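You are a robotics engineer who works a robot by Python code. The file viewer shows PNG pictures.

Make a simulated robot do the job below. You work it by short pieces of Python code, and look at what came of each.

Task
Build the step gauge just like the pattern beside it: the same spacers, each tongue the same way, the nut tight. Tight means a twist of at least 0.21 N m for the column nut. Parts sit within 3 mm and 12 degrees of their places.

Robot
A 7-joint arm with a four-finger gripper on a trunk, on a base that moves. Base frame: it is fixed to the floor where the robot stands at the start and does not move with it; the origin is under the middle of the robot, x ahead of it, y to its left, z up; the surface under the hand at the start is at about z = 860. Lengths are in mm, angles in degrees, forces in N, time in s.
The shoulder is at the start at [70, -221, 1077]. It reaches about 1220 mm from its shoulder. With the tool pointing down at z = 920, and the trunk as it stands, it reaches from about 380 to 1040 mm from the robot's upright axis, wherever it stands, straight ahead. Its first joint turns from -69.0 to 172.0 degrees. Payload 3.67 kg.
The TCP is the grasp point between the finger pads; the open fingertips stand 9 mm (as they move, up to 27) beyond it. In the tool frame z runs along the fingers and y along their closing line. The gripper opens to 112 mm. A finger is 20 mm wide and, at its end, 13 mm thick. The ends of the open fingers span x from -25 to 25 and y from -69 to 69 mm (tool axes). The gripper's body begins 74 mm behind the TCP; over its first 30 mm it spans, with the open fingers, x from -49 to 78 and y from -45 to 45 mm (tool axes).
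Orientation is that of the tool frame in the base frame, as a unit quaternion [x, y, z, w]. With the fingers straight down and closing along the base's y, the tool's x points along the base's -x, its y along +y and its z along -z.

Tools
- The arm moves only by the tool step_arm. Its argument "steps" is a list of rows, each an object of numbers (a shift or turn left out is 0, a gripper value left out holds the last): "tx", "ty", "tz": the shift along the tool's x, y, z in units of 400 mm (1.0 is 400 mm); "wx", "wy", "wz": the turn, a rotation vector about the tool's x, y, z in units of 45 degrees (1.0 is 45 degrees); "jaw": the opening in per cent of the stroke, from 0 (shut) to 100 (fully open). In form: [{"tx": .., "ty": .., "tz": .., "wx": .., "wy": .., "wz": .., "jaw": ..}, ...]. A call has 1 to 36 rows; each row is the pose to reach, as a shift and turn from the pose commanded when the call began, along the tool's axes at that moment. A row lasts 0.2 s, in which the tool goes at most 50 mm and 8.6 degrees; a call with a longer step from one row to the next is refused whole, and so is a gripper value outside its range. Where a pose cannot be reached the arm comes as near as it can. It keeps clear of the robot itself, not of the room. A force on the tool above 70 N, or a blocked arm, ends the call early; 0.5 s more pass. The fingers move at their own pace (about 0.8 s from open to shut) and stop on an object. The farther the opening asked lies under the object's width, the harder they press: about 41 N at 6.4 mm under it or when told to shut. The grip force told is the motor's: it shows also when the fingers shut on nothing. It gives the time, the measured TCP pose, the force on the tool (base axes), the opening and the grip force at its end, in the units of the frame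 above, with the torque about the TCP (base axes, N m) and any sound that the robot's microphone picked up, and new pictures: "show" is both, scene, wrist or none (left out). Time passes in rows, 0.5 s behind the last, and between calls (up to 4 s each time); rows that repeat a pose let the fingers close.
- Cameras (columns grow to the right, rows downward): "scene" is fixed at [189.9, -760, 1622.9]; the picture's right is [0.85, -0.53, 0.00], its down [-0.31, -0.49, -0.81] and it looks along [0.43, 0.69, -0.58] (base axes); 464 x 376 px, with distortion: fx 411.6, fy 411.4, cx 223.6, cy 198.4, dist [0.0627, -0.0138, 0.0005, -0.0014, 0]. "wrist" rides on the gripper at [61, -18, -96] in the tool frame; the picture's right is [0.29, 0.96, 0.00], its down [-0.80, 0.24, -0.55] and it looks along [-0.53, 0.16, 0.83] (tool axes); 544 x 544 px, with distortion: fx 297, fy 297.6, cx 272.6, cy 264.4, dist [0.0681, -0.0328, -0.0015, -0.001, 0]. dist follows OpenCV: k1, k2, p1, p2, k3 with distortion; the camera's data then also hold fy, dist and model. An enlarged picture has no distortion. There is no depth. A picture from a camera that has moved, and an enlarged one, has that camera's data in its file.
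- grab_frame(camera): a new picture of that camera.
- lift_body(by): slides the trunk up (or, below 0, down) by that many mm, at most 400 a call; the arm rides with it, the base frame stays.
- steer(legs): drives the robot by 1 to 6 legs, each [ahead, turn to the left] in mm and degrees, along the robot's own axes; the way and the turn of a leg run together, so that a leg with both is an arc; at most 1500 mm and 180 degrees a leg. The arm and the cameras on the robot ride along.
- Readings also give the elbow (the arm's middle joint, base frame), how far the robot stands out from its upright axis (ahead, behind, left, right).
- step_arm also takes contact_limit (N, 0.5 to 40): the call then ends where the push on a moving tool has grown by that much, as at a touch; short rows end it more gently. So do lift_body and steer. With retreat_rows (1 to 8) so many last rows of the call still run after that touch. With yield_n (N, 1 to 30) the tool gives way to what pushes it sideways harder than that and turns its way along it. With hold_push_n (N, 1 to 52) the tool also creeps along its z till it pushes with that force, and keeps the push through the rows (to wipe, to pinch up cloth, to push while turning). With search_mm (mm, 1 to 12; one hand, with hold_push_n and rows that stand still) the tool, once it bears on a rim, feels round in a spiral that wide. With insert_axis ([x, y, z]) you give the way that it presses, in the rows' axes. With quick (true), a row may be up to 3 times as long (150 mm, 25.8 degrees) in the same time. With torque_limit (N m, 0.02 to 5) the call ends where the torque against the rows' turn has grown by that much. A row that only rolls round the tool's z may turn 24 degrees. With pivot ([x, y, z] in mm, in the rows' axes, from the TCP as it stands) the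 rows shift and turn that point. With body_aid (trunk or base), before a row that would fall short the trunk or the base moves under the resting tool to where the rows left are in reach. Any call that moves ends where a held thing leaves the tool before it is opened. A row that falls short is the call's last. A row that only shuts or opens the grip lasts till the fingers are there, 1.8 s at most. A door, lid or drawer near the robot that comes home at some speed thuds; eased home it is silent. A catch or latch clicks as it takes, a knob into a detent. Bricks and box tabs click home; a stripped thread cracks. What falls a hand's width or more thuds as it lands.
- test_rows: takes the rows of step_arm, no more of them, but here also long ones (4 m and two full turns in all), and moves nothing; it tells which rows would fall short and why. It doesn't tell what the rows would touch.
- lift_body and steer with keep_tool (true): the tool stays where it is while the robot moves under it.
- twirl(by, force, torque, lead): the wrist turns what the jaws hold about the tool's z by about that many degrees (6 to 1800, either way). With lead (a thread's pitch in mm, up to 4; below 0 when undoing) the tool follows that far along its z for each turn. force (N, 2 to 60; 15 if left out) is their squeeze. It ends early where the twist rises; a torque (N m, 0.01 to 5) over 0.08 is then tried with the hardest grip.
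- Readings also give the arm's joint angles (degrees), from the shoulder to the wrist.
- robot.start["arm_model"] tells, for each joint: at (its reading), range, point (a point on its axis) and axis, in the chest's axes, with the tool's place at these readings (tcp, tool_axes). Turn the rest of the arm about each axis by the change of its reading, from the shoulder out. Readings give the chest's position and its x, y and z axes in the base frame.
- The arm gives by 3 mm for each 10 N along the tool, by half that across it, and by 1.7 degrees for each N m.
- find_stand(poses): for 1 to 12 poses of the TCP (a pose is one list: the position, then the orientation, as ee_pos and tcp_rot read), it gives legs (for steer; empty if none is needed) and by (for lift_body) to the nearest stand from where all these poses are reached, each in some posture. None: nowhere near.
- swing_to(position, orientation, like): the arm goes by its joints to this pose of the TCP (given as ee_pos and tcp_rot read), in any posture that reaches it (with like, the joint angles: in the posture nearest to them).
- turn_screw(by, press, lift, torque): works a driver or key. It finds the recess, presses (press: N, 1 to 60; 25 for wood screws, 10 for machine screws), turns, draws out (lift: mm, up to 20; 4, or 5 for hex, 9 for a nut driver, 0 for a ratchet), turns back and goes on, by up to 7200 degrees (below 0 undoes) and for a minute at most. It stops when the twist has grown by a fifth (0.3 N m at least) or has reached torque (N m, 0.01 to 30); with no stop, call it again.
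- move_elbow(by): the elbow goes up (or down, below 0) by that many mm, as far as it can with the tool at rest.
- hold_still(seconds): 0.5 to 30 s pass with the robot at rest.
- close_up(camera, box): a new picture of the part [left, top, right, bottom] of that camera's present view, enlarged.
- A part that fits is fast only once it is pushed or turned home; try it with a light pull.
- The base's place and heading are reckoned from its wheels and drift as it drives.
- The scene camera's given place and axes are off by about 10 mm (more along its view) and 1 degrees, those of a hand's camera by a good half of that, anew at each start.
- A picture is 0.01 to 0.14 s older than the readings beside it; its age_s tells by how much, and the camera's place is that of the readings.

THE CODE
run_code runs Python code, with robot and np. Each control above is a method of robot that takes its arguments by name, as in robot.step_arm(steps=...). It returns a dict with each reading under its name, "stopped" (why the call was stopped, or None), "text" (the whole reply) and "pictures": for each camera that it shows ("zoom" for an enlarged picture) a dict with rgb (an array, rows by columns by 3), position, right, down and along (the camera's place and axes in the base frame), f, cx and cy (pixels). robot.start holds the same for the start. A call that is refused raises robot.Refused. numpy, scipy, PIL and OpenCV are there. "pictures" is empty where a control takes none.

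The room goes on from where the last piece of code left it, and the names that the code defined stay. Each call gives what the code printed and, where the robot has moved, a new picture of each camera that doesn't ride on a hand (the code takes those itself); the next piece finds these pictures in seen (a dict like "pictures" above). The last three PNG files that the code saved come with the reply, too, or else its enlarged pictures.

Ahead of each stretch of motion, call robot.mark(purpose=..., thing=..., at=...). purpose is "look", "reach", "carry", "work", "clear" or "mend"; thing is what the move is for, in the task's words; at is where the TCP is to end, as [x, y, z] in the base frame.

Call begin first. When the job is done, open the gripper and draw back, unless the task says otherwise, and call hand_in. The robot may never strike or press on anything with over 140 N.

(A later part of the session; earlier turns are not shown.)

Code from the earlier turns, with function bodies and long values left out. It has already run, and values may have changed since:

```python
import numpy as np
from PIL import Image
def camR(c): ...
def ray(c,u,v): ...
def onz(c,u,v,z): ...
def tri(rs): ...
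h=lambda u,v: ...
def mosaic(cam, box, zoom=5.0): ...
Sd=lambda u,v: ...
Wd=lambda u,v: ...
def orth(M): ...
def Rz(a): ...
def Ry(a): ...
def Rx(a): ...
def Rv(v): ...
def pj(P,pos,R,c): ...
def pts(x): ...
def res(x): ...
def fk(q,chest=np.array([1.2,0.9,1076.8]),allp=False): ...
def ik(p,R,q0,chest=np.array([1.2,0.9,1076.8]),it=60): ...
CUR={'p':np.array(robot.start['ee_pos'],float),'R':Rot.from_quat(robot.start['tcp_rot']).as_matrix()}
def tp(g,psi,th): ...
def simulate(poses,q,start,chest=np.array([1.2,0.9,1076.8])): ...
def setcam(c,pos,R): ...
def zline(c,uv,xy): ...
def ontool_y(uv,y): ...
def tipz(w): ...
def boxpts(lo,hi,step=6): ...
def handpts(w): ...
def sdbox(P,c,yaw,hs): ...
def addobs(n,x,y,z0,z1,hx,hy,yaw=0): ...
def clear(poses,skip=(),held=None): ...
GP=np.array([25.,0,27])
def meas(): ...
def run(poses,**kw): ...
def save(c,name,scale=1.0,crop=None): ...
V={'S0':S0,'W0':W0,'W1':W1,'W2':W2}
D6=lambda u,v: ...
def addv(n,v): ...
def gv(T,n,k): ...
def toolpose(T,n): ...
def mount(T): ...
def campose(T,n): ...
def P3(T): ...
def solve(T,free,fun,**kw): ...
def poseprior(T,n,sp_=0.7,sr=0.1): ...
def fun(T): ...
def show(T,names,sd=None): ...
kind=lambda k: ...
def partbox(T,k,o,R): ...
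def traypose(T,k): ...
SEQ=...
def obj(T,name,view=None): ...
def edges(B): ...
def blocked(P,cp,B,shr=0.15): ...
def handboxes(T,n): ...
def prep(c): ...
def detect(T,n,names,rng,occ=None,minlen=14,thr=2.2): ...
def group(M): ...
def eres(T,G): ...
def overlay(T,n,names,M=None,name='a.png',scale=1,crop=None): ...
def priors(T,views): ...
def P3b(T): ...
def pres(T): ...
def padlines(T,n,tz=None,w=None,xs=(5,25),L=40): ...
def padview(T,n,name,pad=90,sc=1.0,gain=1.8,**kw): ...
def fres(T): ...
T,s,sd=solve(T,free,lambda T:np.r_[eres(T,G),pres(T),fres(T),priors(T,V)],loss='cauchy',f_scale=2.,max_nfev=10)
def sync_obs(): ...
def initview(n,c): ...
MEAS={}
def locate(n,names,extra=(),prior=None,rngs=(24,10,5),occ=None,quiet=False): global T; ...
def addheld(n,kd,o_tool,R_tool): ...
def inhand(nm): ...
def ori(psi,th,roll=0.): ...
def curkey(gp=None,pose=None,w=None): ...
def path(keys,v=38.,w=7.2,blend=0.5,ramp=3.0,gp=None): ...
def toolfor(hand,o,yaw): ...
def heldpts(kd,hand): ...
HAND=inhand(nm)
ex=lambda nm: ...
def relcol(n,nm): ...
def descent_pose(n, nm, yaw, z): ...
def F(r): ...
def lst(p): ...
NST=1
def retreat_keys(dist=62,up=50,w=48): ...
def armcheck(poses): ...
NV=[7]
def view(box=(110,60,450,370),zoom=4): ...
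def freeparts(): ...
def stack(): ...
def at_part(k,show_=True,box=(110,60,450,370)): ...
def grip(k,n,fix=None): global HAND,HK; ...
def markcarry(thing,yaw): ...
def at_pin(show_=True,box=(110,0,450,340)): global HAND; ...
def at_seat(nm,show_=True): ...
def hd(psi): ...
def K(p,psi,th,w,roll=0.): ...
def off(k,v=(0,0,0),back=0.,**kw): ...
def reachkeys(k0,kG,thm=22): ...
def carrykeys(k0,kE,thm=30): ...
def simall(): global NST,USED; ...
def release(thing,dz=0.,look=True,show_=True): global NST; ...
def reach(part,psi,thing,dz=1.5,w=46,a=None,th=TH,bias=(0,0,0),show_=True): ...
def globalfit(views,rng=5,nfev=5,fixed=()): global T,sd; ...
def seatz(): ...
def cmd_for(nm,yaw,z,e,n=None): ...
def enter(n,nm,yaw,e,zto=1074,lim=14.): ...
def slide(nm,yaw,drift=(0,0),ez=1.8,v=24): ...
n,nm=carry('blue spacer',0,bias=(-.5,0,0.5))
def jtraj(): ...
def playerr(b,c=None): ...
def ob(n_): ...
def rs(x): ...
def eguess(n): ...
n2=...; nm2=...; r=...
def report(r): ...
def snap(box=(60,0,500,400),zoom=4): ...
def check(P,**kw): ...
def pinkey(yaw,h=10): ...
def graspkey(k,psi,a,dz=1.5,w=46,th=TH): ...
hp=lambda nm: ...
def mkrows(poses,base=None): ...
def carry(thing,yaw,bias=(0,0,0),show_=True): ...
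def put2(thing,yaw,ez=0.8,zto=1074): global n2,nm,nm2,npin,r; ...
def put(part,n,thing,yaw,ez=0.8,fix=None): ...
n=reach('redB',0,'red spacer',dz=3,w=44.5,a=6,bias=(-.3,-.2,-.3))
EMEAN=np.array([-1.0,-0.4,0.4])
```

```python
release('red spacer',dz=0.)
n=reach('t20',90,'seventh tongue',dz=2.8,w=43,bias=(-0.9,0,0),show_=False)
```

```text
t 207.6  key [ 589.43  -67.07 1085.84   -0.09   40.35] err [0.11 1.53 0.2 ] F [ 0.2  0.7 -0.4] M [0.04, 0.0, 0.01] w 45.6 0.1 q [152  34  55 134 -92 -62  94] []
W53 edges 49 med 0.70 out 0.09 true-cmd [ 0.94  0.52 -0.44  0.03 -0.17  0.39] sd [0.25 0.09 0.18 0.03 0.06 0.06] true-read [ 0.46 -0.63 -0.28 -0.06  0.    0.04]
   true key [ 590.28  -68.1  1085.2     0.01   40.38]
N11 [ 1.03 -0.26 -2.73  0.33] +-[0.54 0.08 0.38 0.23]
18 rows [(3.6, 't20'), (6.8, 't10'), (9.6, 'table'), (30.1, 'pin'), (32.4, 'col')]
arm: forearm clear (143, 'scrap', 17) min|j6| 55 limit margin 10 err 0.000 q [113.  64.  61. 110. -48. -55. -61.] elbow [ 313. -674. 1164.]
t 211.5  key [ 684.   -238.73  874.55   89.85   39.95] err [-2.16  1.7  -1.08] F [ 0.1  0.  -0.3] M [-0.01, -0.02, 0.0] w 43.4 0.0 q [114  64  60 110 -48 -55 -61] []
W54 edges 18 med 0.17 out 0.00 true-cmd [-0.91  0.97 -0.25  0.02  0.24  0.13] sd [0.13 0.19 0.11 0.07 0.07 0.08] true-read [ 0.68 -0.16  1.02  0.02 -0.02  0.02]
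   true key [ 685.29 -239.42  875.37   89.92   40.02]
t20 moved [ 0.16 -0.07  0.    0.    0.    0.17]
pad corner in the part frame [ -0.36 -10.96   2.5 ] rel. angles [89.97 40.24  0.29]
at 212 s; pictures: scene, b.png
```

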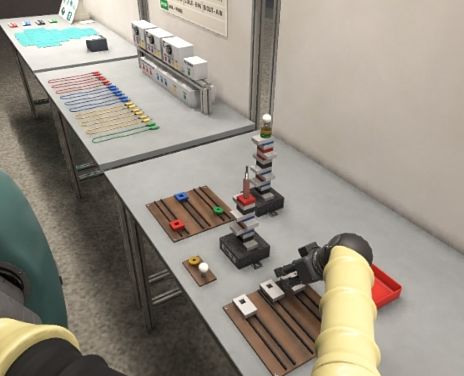

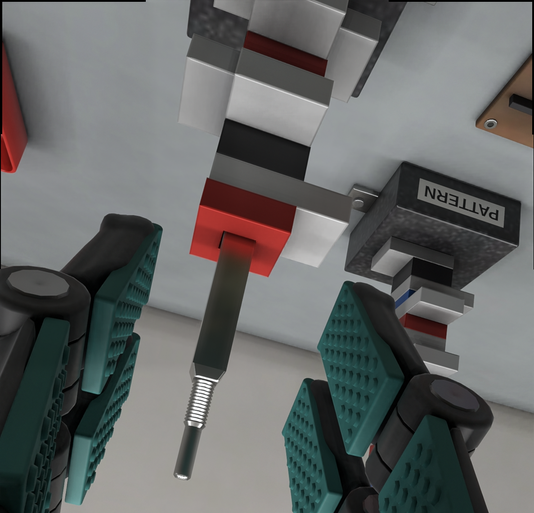

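```python
def seatz():
    d=np.mean([T[f'N{i}.2'] for i in(NST-1,NST-2)])
    return T['zt']+T['hb']+sum(T['th.'+s[0]] for s in SEQ[:NST])+d
def put2(thing,yaw,ez=0.8):
    global r,nm,npin,n2,nm2
    npin,nm=carry(thing,yaw,bias=EMEAN,show_=False)
    d=gv(T,nm,6); B=obj(T,nm,npin); o=B['o'][:2]-gv(T,'b',2)
    assert np.abs(d[:3]).max()<2.0 and np.abs(d[3:]).max()<3 and np.abs(o).max()<3.5,(d,o)
    e=eguess(npin); e[2]=0; z0=B['o'][2]; zs=seatz()-ez
    P=[(*cmd_for(nm,yaw,z,e,npin),26.5) for z in [z0-3]+list(np.linspace(1128,zs,int((1128-zs)/20)+2))]
    r=run(P,contact_limit=18.)
    if r['stopped']:
        pm,_=meas(); CUR['p']=np.r_[P[-1][0][:2],pm[2]]; CUR['R']=P[-1][1]
    n2,nm2=at_seat(nm)
EMEAN=np.array([-1.2,0.1,0.3])
put('t20',n,'seventh tongue',0,ez=0.8)
```

```text
t 212.2  key [ 684.1  -239.13  874.55   89.85   39.95] err [-2.06  1.3  -1.08] F [-0.25 -0.31  0.55] M [-0.02, 0.02, 0.0] w 33.9 29.5 q [114  64  60 110 -48 -55 -61] []
15 rows [(9.5, 'pin'), (12.8, 'table'), (15.1, 't10'), (15.6, 'table'), (16.2, 'pin')]
arm: forearm clear (148, 'scrap', 0) min|j6| 56 limit margin 34 err 0.000 q [131.  49.  70. 108. -37. -61. -41.] elbow [ 356. -595. 1304.]
t 215.5  key [ 656.04  -80.25 1146.54   89.72   40.38] err [-0.66 -0.31  0.74] F [-0.3  0.1 -2.4] M [-0.01, 0.04, 0.0] w 33.9 40.6 q [130  50  70 108 -38 -61 -40] []
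W55 edges 102 med 0.63 out 0.09 true-cmd [-0.05 -1.94 -0.22  0.27 -0.18  0.02] sd [0.07 0.1  0.11 0.02 0.02 0.01] true-read [-0.35 -1.5  -0.86  0.11 -0.18  0.09]
   true key [ 656.73  -81.8  1145.57   89.91   40.52]
Ht_W55 [ 0.36 -0.15  0.24 -0.49 -0.29  0.3 ] +-[0.1  0.26 0.14 0.19 0.31 0.15]
hole-col [   1.63   -2.01 1143.36] yaw,ry,rx [ 0.21 -0.47 -0.22]
t 219.9  key [ 654.82  -80.37 1046.14   89.75   40.2 ] err [-0.94 -1.05  2.01] F [ 0.9 -4.3  4. ] M [-0.24, -0.11, 0.02] w 33.9 40.2 q [125  51  67 114 -43 -54 -42] []
W56 edges 43 med 0.67 out 0.01 true-cmd [-0.7  -1.09  2.72 -0.42 -0.17  0.14] sd [0.05 0.16 0.18 0.03 0.04 0.03] true-read [-0.4  -0.43  0.9  -0.14 -0.05 -0.11]
   true key [ 655.09  -80.43 1046.85   89.72   40.18]
Ht_W56 [ 0.17  0.42 -0.19  0.2  -0.15 -0.61] 
hole-col [   0.18   -0.23 1044.37] yaw,ry,rx [-0.59 -0.23 -0.35]
seat 1042.7416535292211
at 220 s; pictures: scene, a.png
```

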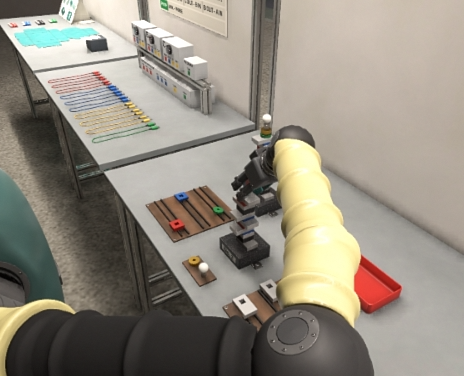

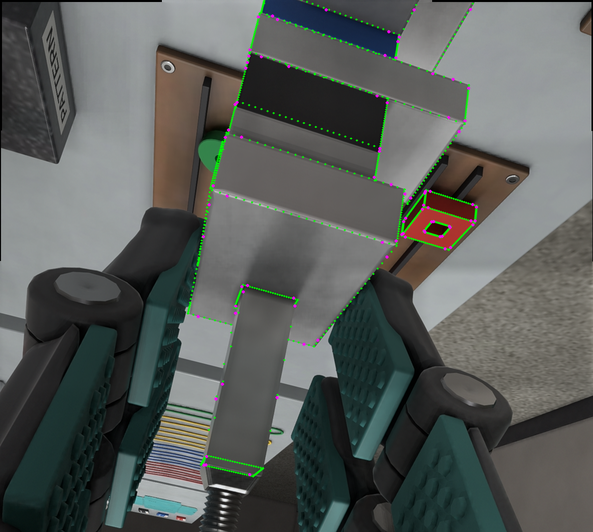

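```python
release('seventh tongue',dz=0.8)
n=reach('redA',90,'red spacer',dz=3.2,w=46,a=6,bias=(0,-.3,0.2))
```

```text
t 222.5  key [ 654.34 -141.69 1094.13   89.69   40.79] err [-0.78 -0.75  0.01] F [ 0.  -0.5  0. ] M [0.0, -0.01, 0.02] w 45.6 0.0 q [128  56  68 111 -39 -62 -45] []
W57 edges 75 med 0.82 out 0.08 true-cmd [-0.51 -0.4  -0.27  0.21  0.11  0.16] sd [0.08 0.19 0.2  0.03 0.03 0.03] true-read [ 0.63 -0.15 -0.38 -0.03 -0.08 -0.05]
   true key [ 654.64 -141.34 1093.84   89.74   40.8 ]
N12 [ 0.3   1.16 -2.54  0.08] +-[0.09 0.53 0.4  0.16]
15 rows [(6.0, 'redA'), (9.7, 'table'), (24.1, 'base2'), (30.2, 'pin'), (32.3, 'nut')]
arm: forearm clear (43, 'N12', 14) min|j6| 18 limit margin 15 err 0.000 q [125.  28.  53. 128. -64. -18. -14.] elbow [ 471. -441. 1328.]
t 225.9  key [539.84 109.09 874.85  90.39  39.97] err [ 0.25  1.85 -0.75] F [-0.9  0.9  0.7] M [0.0, 0.01, 0.01] w 45.6 0.1 q [124  28  53 128 -65 -19 -13] []
W58 edges 11 med 1.79 out 0.32 true-cmd [-0.4   6.01 -2.93  0.14  0.11  0.06] sd [0.38 0.51 0.17 0.11 0.08 0.08] true-read [-0.41  5.1  -2.49  0.07  0.01  0.01]
   true key [539.19 113.35 872.66  90.43  40.14]
redA moved [ 0.1  -0.08  0.    0.    0.   -0.24]
pad corner in the part frame [-0.53  0.48  0.06] rel. angles [90.3  40.17  0.  ]
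at 226 s; pictures: scene, b.png, a.png
```

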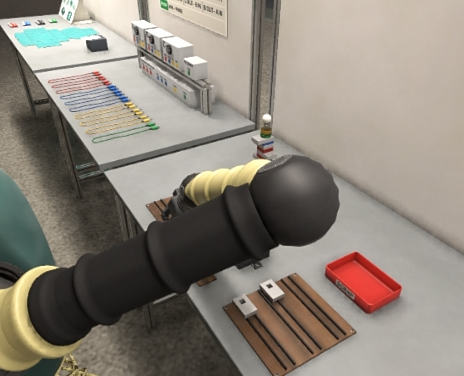

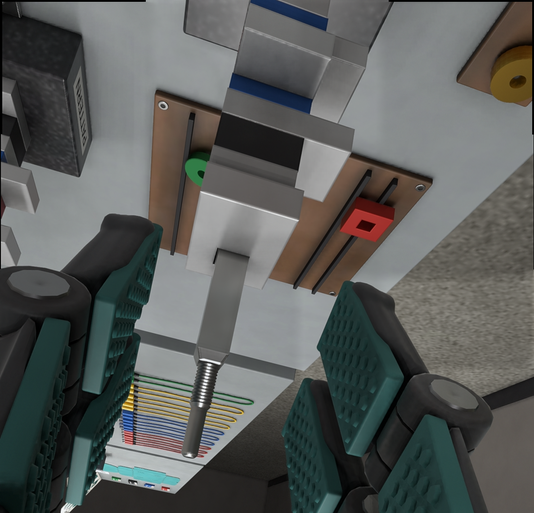

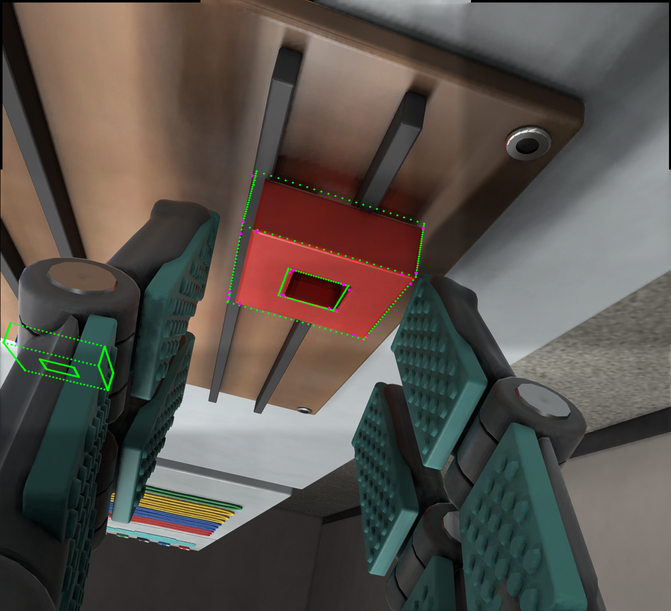

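```python
T['redA.0']-=0.1; T['redA.1']+=0.08; T['redA.5']+=0.24
initview(n,V[n]); locate(n,['redA','bluA'],rngs=(9,6,4)); overlay(T,n,['redA'],MEAS[n],'a.png',1,(350,250,950,750))
p,R=toolpose(T,n); o,Rp=traypose(T,'redA'); print(Rp.T@(p+R@GP-o))
```

```text
W58 edges 10 med 0.42 out 0.15 true-cmd [-0.58  4.1  -1.99  0.9   0.1   0.09] sd [0.09 0.33 0.18 0.22 0.08 0.09] true-read [-0.6   3.18 -1.55  0.83 -0.    0.03]
   true key [539.01 111.93 873.58  90.46  40.9 ]
[-0.61 -1.01  0.98]
at 226 s; pictures: a.png
```

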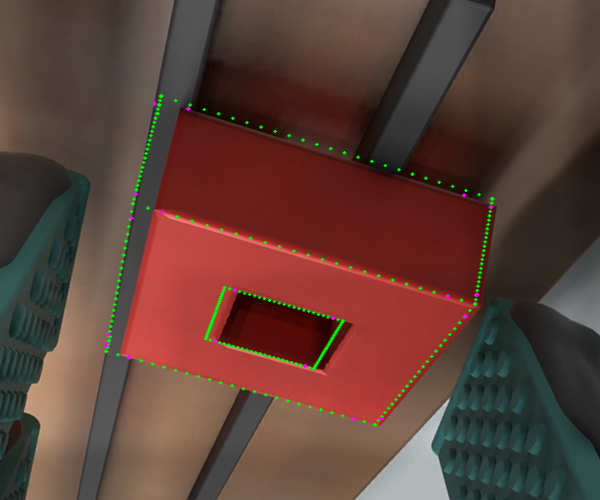

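```python
initview(n,V[n]); T[n+'.0']+=0.7; locate(n,['redA','bluA'],rngs=(6,5,4)); overlay(T,n,['redA'],MEAS[n],'a.png',.8,(350,250,950,750))
p,R=toolpose(T,n); o,Rp=traypose(T,'redA'); print(Rp.T@(p+R@GP-o))
```

```text
W58 edges 13 med 0.20 out 0.00 true-cmd [1.17 0.78 0.01 0.06 0.11 0.6 ] sd [0.06 0.23 0.14 0.08 0.08 0.16] true-read [ 1.16 -0.13  0.46 -0.01  0.    0.55]
   true key [540.78 108.07 875.6   90.98  40.06]
[ 1.12 -4.89  3.01]
at 226 s; pictures: a.png
```

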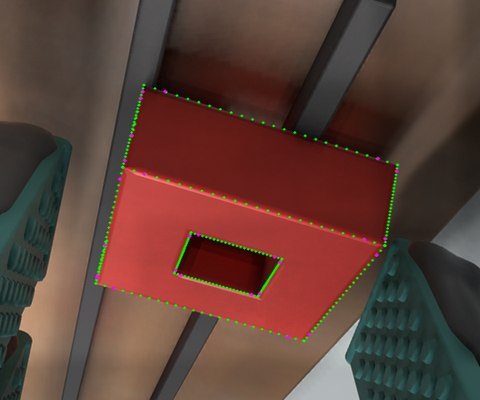

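```python
_ck=carrykeys
def carrykeys(k0,kE,thm=30):
    ks,bl=_ck(k0,kE,thm)
    if k0[1]>0 and round(k0[3]/90)==1: ks[1]=off(k0,(-5,0,220))
    return ks,bl
grip('redA',n)
ks,bl=carrykeys(curkey(),pinkey(0)); P=path(ks,blend=bl); print([c for c in clear(P[:-3],held=heldpts(HK,HAND),skip=['table','base2','nut','ball'])]); armcheck(P)
```

```text
t 226.4  key [539.94 108.69 874.95  90.39  39.97] err [ 0.35  1.45 -0.65] F [-0.13  0.4   0.22] M [-0.02, -0.02, -0.03] w 33.9 26.8 q [124  28  53 128 -65 -19 -14] []
[((33.0, 0), ('N4', 'body')), ((33.8, 1), ('N8', 'body')), ((46.6, 0), ('N12', 'body')), ((48.9, 0), ('N10', 'body')), ((51.1, 0), ('N11', 'body')), ((52.0, 0), ('col', 'body')), ((53.0, 0), ('N5', 'body'))]
arm: forearm clear (45, 'N12', 0) min|j6| 20 limit margin 16 err 0.000 q [127.  50.  74. 108. -40. -62. -38.] elbow [ 364. -594. 1292.]
at 226 s; pictures: scene
```

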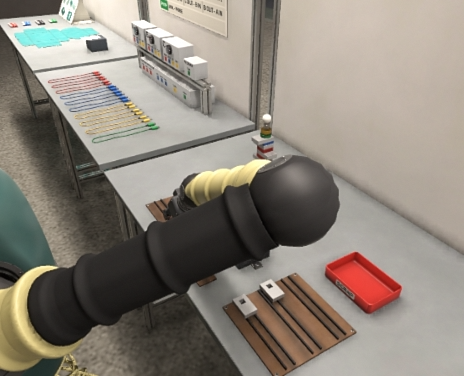

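```python
def seatz(): return T['zt']+T['hb']+sum(T['th.'+s[0]] for s in SEQ[:NST])-1.3
EMEAN=np.array([-0.8,-0.1,0.3])
put2('red spacer',0,ez=0.6)
```

```text
16 rows [(9.5, 'pin'), (12.7, 'table'), (15.2, 'pin'), (15.9, 'table'), (27.8, 'base2')]
arm: forearm clear (45, 'N12', 0) min|j6| 20 limit margin 16 err 0.000 q [127.  50.  74. 108. -40. -62. -38.] elbow [ 365. -593. 1292.]
t 230.1  key [ 655.83  -74.33 1145.84   89.95   40.1 ] err [-0.37 -0.56 -0.46] F [0.5 1.2 0. ] M [-0.04, 0.03, 0.0] w 33.9 40.0 q [128  50  74 108 -40 -62 -38] []
W59 edges 87 med 0.63 out 0.06 true-cmd [-0.85 -0.13 -0.58 -0.11 -0.02 -0.09] sd [0.08 0.16 0.18 0.03 0.03 0.02] true-read [-0.36  0.57  0.22 -0.14 -0.13 -0.14]
   true key [ 655.43  -73.98 1145.73   89.8    39.99]
Hred_W59 [ 0.24  0.78 -0.09 -0.03  0.3  -0.7 ] +-[0.07 0.29 0.16 0.22 0.23 0.25]
hole-col [   0.21    0.67 1142.62] yaw,ry,rx [-0.9   0.27 -0.15]
t 234.2  key [ 655.86  -74.35 1059.64   90.17   40.38] err [-0.2   0.03  1.19] F [ 0.1  1.3 -0.3] M [0.03, 0.02, -0.02] w 33.9 39.8 q [123  51  71 113 -44 -56 -40] []
W60 edges 34 med 0.72 out 0.07 true-cmd [-1.02  0.47  0.12  0.18  0.13 -0.32] sd [0.05 0.16 0.12 0.08 0.05 0.07] true-read [-0.3   0.25 -0.36 -0.07  0.1   0.  ]
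   true key [ 654.99  -73.92 1058.57   90.31   40.36]
Hred_W60 [ 0.01 -0.19  0.23 -0.71  0.02  0.06] 
hole-col [  -0.26    0.56 1055.72] yaw,ry,rx [-0.32  0.16 -0.47]
seat 1055.9604329101392
at 234 s; pictures: scene, a.png
```

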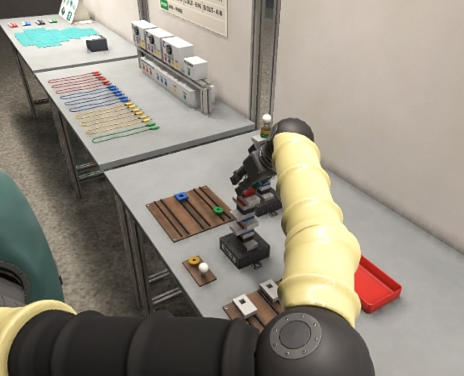

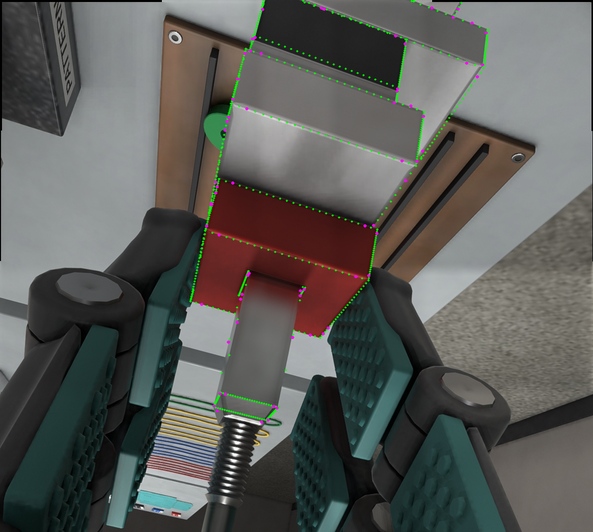

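```python
release('red spacer',dz=0.)
n=reach('t00',90,'eighth tongue',dz=2.8,w=46,bias=(-0.7,0,0),show_=True)
```

```text
t 235.9  key [ 655.46 -136.15 1109.14   90.17   40.38] err [-1.29  0.22  0.69] F [ 0.5 -0.5 -0.2] M [-0.01, 0.0, 0.02] w 46.0 0.0 q [126  56  72 110 -41 -64 -44] []
W61 edges 66 med 0.65 out 0.09 true-cmd [-0.8  -1.65  0.1   0.42  0.04 -0.33] sd [0.1  0.26 0.2  0.05 0.03 0.06] true-read [-0.71 -1.2   0.14  0.2  -0.03 -0.04]
   true key [ 655.96 -137.88 1108.54   90.3    40.61]
N13 [-0.03  0.17 -2.05  0.12] +-[0.06 0.34 0.25 0.2 ]
11 rows [(5.3, 't00'), (9.6, 'table'), (27.4, 't10'), (33.7, 'pin'), (46.2, 'col')]
arm: forearm clear (156, 'table', 10) min|j6| 56 limit margin 16 err 0.000 q [117.  77.  61. 128. -57. -56. -51.] elbow [ 209. -721. 1128.]
t 238.5  key [ 545.96 -238.97  875.24   89.85   40.2 ] err [-0.59  1.35 -0.28] F [0.3 0.2 0. ] M [0.0, 0.0, -0.01] w 46.0 0.0 q [117  77  60 129 -57 -55 -51] []
W62 edges 13 med 0.33 out 0.00 true-cmd [-0.63  0.68  0.56  0.22  0.1  -0.04] sd [0.19 0.39 0.13 0.07 0.08 0.08] true-read [ 0.13 -0.22  0.9  -0.    0.   -0.01]
   true key [ 545.89 -239.63  876.08   89.88   40.22]
t00 moved [0.09 0.04 0.   0.   0.   0.  ]
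pad corner in the part frame [ -0.09 -11.24   3.3 ] rel. angles [89.95 40.49  0.16]
at 238 s; pictures: scene, b.png, a.png
```

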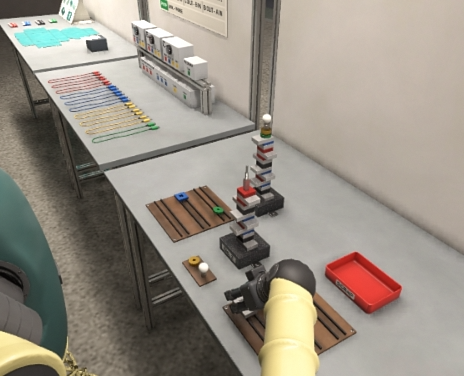

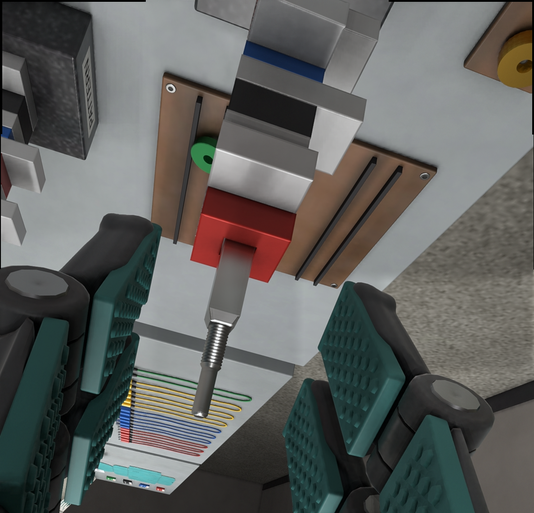

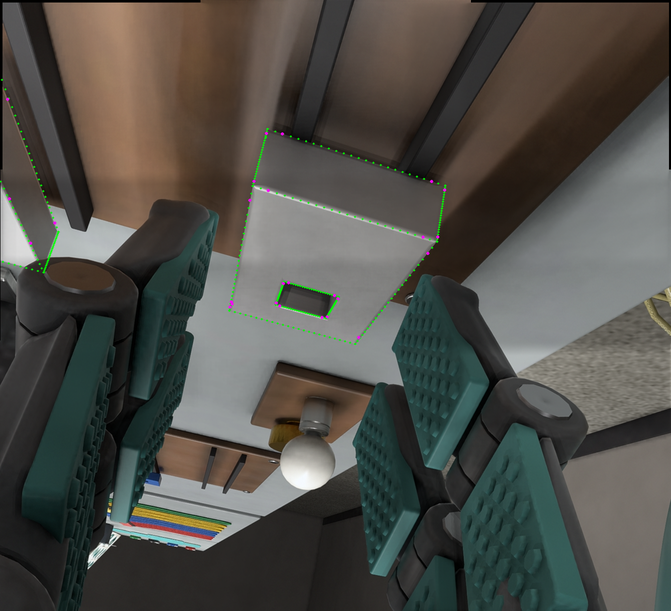

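```python
nBALL=n
EMEAN=np.array([-0.6,-0.1,0.4])
put('t00',n,'eighth tongue',180,ez=0.6)
```

```text
t 239.0  key [ 545.17 -239.32  876.54   89.67   40.13] err [-1.39  1.05  1.02] F [-0.03  0.16  1.18] M [0.0, 0.04, -0.02] w 34.0 30.7 q [117  77  60 129 -57 -55 -51] []
31 rows [(9.4, 'pin'), (12.1, 'table'), (15.7, 'table'), (17.1, 'pin'), (37.2, 't10')]
arm: forearm clear (162, 'table', 0) min|j6| 56 limit margin 14 err 0.000 q [ 148.    8.   47.   98.  -54. -100.  145.] elbow [ 364. -265. 1508.]
t 245.7  key [ 653.81  -56.7  1145.73  -89.44   40.46] err [-2.22  0.91 -0.77] F [ 0.1 -0.2 -2.9] M [0.02, 0.0, 0.0] w 34.0 40.9 q [150   6  44  98 -52 -98 143] []
W63 edges 45 med 0.45 out 0.16 true-cmd [-0.79  2.33 -0.8   0.    0.02 -0.  ] sd [0.12 0.2  0.28 0.02 0.06 0.06] true-read [ 0.64  0.81  0.   -0.05 -0.1  -0.09]
   true key [ 655.3   -55.29 1145.7   -89.48   40.48]
Ht_W63 [ 0.28 -0.33 -0.74 -0.5  -0.36  0.12] +-[0.09 0.26 0.14 0.19 0.28 0.14]
hole-col [  -0.36    2.77 1141.66] yaw,ry,rx [-179.36   -0.38   -0.51]
t 249.2  key [ 656.36  -58.   1071.93  -89.99   40.61] err [-0.02  0.78  0.62] F [-0.9  0.8 -2. ] M [0.02, 0.04, -0.04] w 34.0 40.4 q [147   5  43 102 -53 -93 148] []
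W64 edges 26 med 0.51 out 0.06 true-cmd [-0.15  0.77  0.66  0.34  0.15  0.2 ] sd [0.07 0.16 0.14 0.02 0.05 0.05] true-read [-0.29 -0.3  -0.33  0.   -0.01 -0.03]
   true key [ 656.21  -58.03 1071.97  -90.03   40.65]
Ht_W64 [ 0.15 -0.17 -0.14 -0.38 -0.05 -0.27] 
hole-col [   0.31    0.18 1067.83] yaw,ry,rx [179.82  -0.2   -0.72]
seat 1067.9604329101392
at 249 s; pictures: scene, a.png
```

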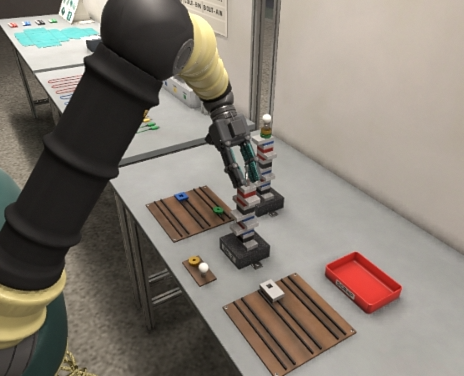

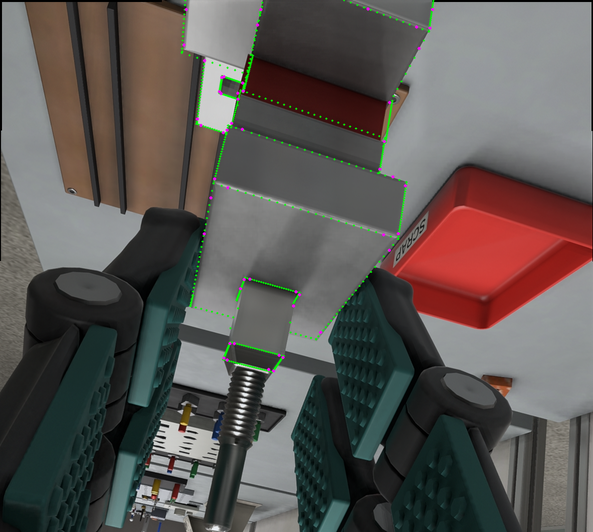

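```python
release('eighth tongue',dz=0.)
n=reach('bluA',0,'blue spacer',dz=1.6,w=46,a=5,bias=(0,-.5,0))
```

```text
t 250.9  key [ 653.56    3.37 1121.73  -89.99   40.82] err [-3.06  0.28  0.42] F [-0.1  0.1  0.1] M [0.0, -0.01, 0.01] w 45.7 0.0 q [148   0  46  94 -50 -98 147] []
W65 edges 60 med 0.86 out 0.15 true-cmd [-1.88 -0.8   0.55  0.12  0.01  0.1 ] sd [0.09 0.23 0.31 0.03 0.04 0.05] true-read [ 0.32 -1.3  -0.13  0.07 -0.09 -0.21]
   true key [ 654.82    2.26 1121.85  -90.12   40.87]
N14 [ 0.5  -0.06 -2.08  0.27] +-[0.1  0.34 0.31 0.18]
17 rows [(5.5, 'bluA'), (8.4, 'table'), (41.7, 'pin'), (45.0, 'table'), (53.9, 'N14')]
arm: forearm clear (149, 'pattern', 0) min|j6| 56 limit margin 13 err 0.000 q [ 134.  -10.   56.  113. -101.  -56.  125.] elbow [ 446. -101. 1417.]
t 254.8  key [607.86 241.98 873.45  -0.58  39.77] err [-3.26  0.61 -0.89] F [-0.1  0.1  0.5] M [-0.03, -0.02, -0.01] w 45.7 0.0 q [ 134  -10   56  113 -100  -57  125] []
W66 edges 11 med 0.17 out 0.00 true-cmd [-1.68  0.75  0.24  0.12  0.2  -0.1 ] sd [0.48 0.36 0.16 0.08 0.08 0.08] true-read [ 0.85 -0.04  0.55 -0.01 -0.01 -0.  ]
   true key [609.45 242.13 874.59  -0.5   39.8 ]
bluA moved [-0.16  0.01  0.    0.    0.    0.09]
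pad corner in the part frame [-6.65  1.31  1.86] rel. angles [-0.19 39.72  0.29]
at 255 s; pictures: scene, b.png, a.png
```

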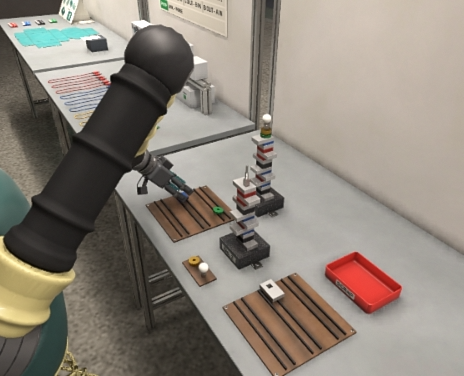

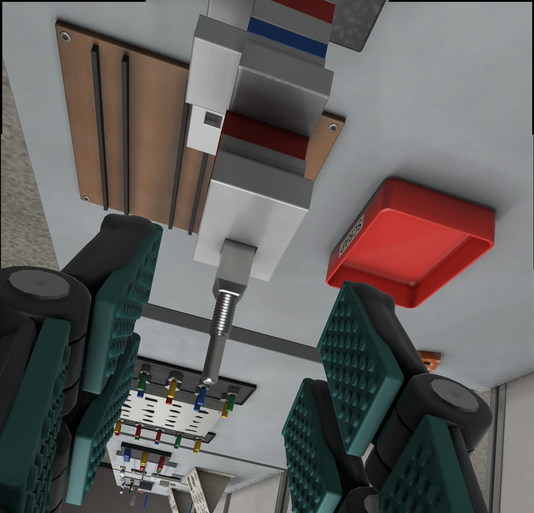

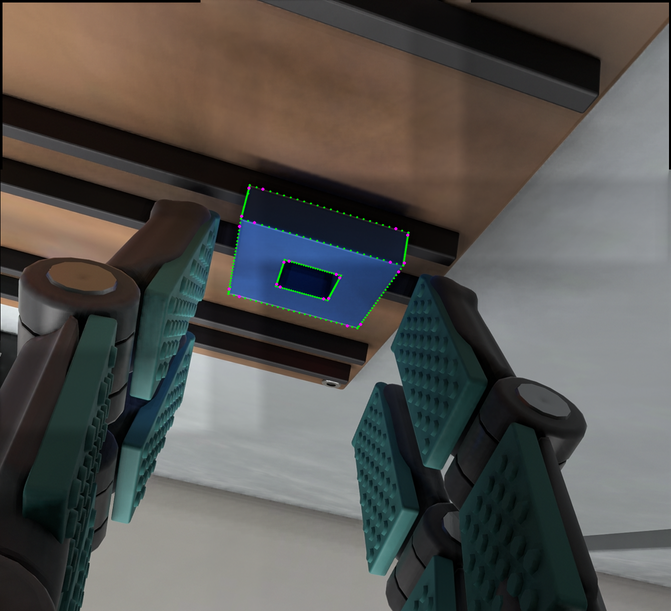

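```python
EMEAN=np.array([-1.5,-0.1,0.3])
put('bluA',n,'blue spacer',0,ez=0.5)
```

```text
t 255.3  key [607.96 241.98 873.35  -0.58  39.77] err [-3.16  0.61 -0.99] F [ 0.05 -0.1   0.25] M [-0.01, -0.02, 0.0] w 33.9 25.9 q [ 134  -10   56  113 -100  -57  125] []
17 rows [(9.5, 'pin'), (12.6, 'table'), (14.7, 'table'), (14.7, 'pin'), (42.7, 'col')]
arm: forearm clear (161, 'table', 0) min|j6| 57 limit margin 13 err 0.000 q [151.  35.  57. 123. -86. -64.  83.] elbow [ 304. -491. 1457.]
t 259.1  key [ 651.46  -70.27 1144.65   -0.11   39.77] err [ 1.11 -1.44 -0.5 ] F [-0.9  0.5  0.3] M [0.0, 0.0, 0.01] w 33.9 40.1 q [151  34  56 123 -86 -63  82] []
W67 edges 139 med 0.64 out 0.06 true-cmd [ 0.97 -1.64 -1.35  0.15 -0.09  0.1 ] sd [0.09 0.06 0.13 0.02 0.02 0.02] true-read [-0.53 -0.8  -0.74  0.14 -0.06  0.05]
   true key [ 651.35  -70.41 1143.8    -0.02   39.82]
Hblu_W67 [ 0.75 -0.1  -0.35  0.18  0.33  0.51] +-[0.33 0.08 0.19 0.26 0.22 0.25]
hole-col [   3.29   -1.53 1141.61] yaw,ry,rx [0.5  0.24 0.33]
t 262.0  key [ 647.92  -68.46 1082.03   -0.52   40.5 ] err [-0.8  -0.3   0.32] F [ 4.8 -1.   2.2] M [-0.04, -0.15, 0.0] w 33.9 39.7 q [148  33  54 128 -94 -61  91] []
W68 edges 34 med 1.27 out 0.12 true-cmd [-0.34 -0.2   1.2  -0.09 -0.43  0.11] sd [0.23 0.09 0.19 0.06 0.08 0.08] true-read [ 0.19 -0.14  0.46  0.02 -0.02 -0.04]
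   true key [ 648.35  -68.3  1082.91   -0.57   40.44]
Hblu_W68 [ 0.04  0.01 -0.11  0.17  0.08  0.16] 
hole-col [   0.35    0.5  1080.69] yaw,ry,rx [ 0.11 -0.3   0.01]
seat 1080.0604329101393
at 262 s; pictures: scene, a.png
```

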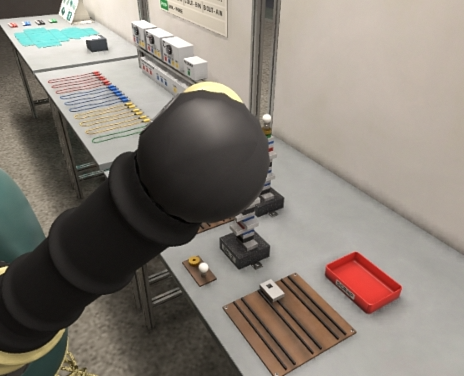

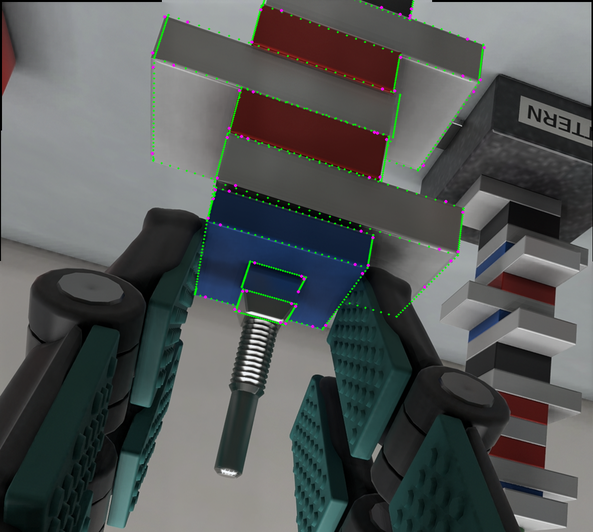

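```python
release('blue spacer',dz=-0.7)
n=reach('t10',90,'last tongue',dz=3.2,w=46,bias=(-0.8,0.3,0),show_=True)
```

```text
t 264.8  key [ 586.09  -68.02 1131.84   -0.44   40.13] err [-0.41 -0.73  0.12] F [-0.5 -0.4 -0.3] M [0.01, -0.02, 0.02] w 45.6 0.0 q [154  36  58 131 -86 -65  89] []
W69 edges 54 med 0.90 out 0.12 true-cmd [-0.74 -0.42 -0.99  0.05 -0.32  0.12] sd [0.28 0.13 0.18 0.04 0.05 0.08] true-read [-0.56 -0.53 -0.34 -0.05 -0.21 -0.07]
   true key [ 585.88  -67.69 1130.72   -0.55   40.33]
N15 [ 0.17  0.13 -2.72 -0.33] +-[0.35 0.08 0.25 0.22]
18 rows [(5.2, 't10'), (10.1, 'table'), (44.3, 'pin'), (46.7, 'table'), (67.0, 'N15')]
arm: forearm clear (156, 'table', 17) min|j6| 54 limit margin 13 err 0.000 q [115.  69.  61. 118. -52. -54. -56.] elbow [ 276. -695. 1154.]
t 268.6  key [ 627.64 -233.38  875.85   89.83   40.02] err [-0.56  0.69 -0.18] F [-0.1 -0.6  0.6] M [0.0, 0.02, 0.0] w 45.6 0.0 q [117  68  59 118 -51 -54 -56] []
W70 edges 12 med 0.55 out 0.00 true-cmd [-1.24  0.34  0.95  0.15  0.24  0.01] sd [0.37 0.4  0.14 0.12 0.08 0.08] true-read [-0.11 -0.11  1.26  0.09 -0.01 -0.  ]
   true key [ 626.97 -233.65  876.97   89.88   40.15]
t10 moved [0.03 0.03 0.   0.   0.   0.14]
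pad corner in the part frame [ -0.63 -11.89   4.17] rel. angles [89.87 40.08  0.44]
at 269 s; pictures: scene, b.png, a.png
```

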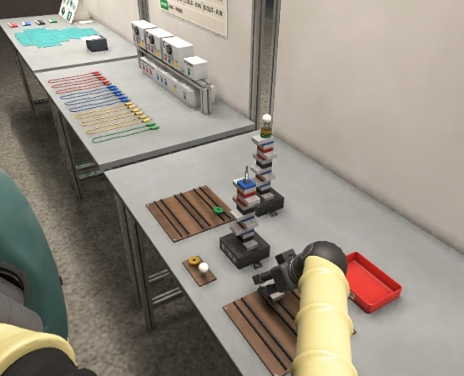

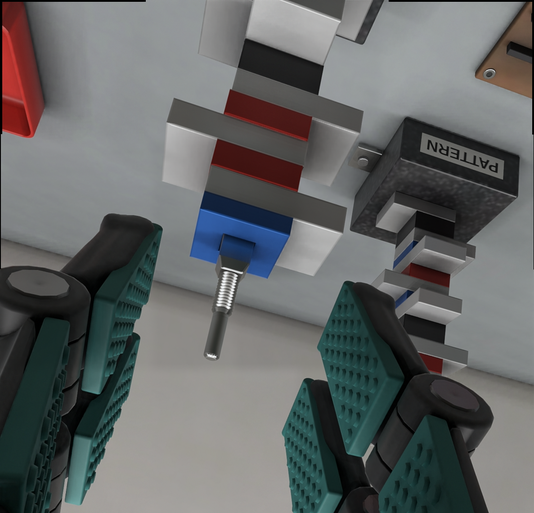

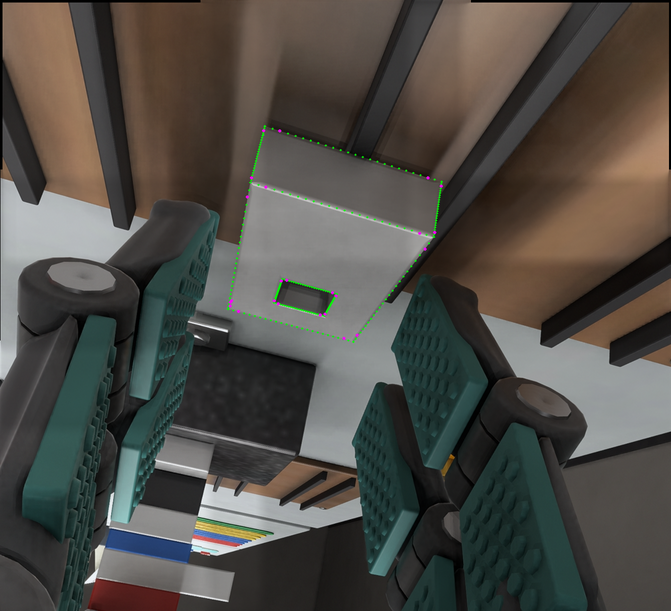

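```python
EMEAN=np.array([-1.0,-0.4,0.2])
put('t10',n,'last tongue',-90,ez=1.3)
```

```text
t 269.7  key [ 626.07 -232.92  876.94   89.72   40.13] err [-2.16  1.09  0.92] F [-0.05  0.18 -0.01] M [0.01, -0.02, 0.0] w 34.2 40.1 q [117  68  59 118 -51 -54 -56] []
18 rows [(9.6, 'pin'), (11.9, 'table'), (16.2, 'table'), (17.9, 'pin'), (42.8, 'col')]
arm: forearm clear (162, 'table', 0) min|j6| 54 limit margin 13 err 0.000 q [156.  32.  52. 124. -83. -59.  83.] elbow [ 277. -473. 1483.]
t 273.7  key [ 643.9   -70.37 1148.55   -0.04   39.99] err [-0.64 -1.75  0.98] F [-0.2  0.1 -0.8] M [-0.03, 0.0, 0.0] w 34.2 40.4 q [153  34  55 124 -85 -62  83] []
W71 edges 152 med 0.64 out 0.07 true-cmd [-1.28 -1.46  0.14 -0.   -0.07  0.13] sd [0.09 0.05 0.12 0.02 0.02 0.02] true-read [-0.86 -0.57 -1.16  0.11 -0.13  0.03]
   true key [ 643.36  -70.02 1147.7     0.02   40.15]
Ht_W71 [ 0.22 -0.67  0.02 -0.06 -0.11  0.12] +-[0.09 0.27 0.15 0.16 0.23 0.16]
hole-col [  -0.9    -1.26 1143.57] yaw,ry,rx [-89.86  -0.12   0.  ]
t 276.4  key [ 644.32  -67.55 1090.73   -0.28   40.49] err [-1.29  0.22 -0.14] F [ 4.  -2.   1.6] M [-0.07, -0.15, -0.02] w 34.2 40.7 q [151  32  52 128 -92 -59  90] []
W72 edges 29 med 0.99 out 0.14 true-cmd [-0.66  0.19 -0.76 -0.35 -0.4  -0.04] sd [0.22 0.15 0.19 0.11 0.07 0.09] true-read [ 0.36  0.07 -0.47 -0.46  0.01 -0.05]
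   true key [ 644.96  -67.87 1090.12   -0.34   40.51]
Ht_W72 [ 0.12 -0.47  0.32 -0.03 -0.24 -0.07] 
hole-col [   0.25    0.68 1086.38] yaw,ry,rx [-90.29  -0.58   0.34]
seat 1088.0604329101393
at 276 s; pictures: scene, a.png
```

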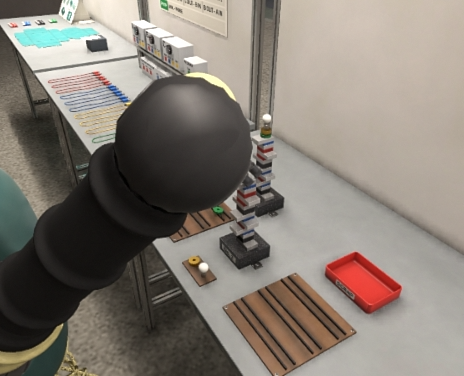

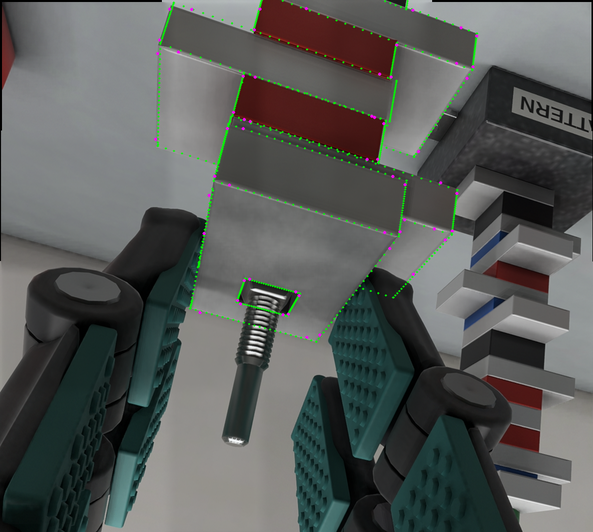

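```python
release('last tongue',dz=0.3,show_=False)
nTOP='W%d'%NV[0]
def cropat(n,P,size,sc=1.,gain=1.):
    u=pj(P,*campose(T,n),V[n])[0]; x,y=int(u[0]),int(u[1])
    im=Image.fromarray((V[n]['rgb']*float(gain)).clip(0,255).astype(np.uint8)).crop((x-size,y-size,x+size,y+size)).resize((int(2*size*sc),)*2,Image.BICUBIC)
    print(n,'origin',x-size,y-size,'scale',sc); return np.array(im)
save(np.concatenate([cropat(nTOP,(655.5,-69,1112),200,1.2),cropat(nBALL,(517,-80,885),150,1.6)],1),'a.png')
save(np.concatenate([cropat('W1',(825.5,91,1125),120,2),cropat('S0',(825.5,91,1128),100,2.4)],1),'b.png')
save(np.concatenate([cropat('W21',(517,-43,875),10,24)*0+255 if False else cropat('W7',(517,-43,875),120,2),cropat('W34',(681,117,877),120,2)],1),'c.png')
```

```text
t 278.5  key [ 579.9   -69.31 1140.75   -0.32   39.99] err [-3.39 -1.81 -0.14] F [ 0.2  0.5 -0.5] M [-0.01, -0.02, 0.01] w 45.4 0.1 q [156  36  58 131 -84 -64  88] []
W73 edges 55 med 0.89 out 0.08 true-cmd [-2.39 -1.19 -1.24 -0.07 -0.01 -0.02] sd [0.28 0.14 0.21 0.04 0.08 0.08] true-read [ 0.34  0.29 -0.18 -0.11 -0.08 -0.09]
   true key [ 580.98  -68.74 1139.65   -0.32   40.12]
N16 [-0.16  0.48 -2.53 -0.11] +-[0.34 0.09 0.26 0.16]
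W73 origin 304 443 scale 1.2
W62 origin 457 741 scale 1.6
W1 origin 503 1184 scale 2
S0 origin 743 649 scale 2.4
W7 origin 1001 463 scale 2
W34 origin 461 689 scale 2
at 279 s; pictures: scene, a.png, b.png, c.png
```

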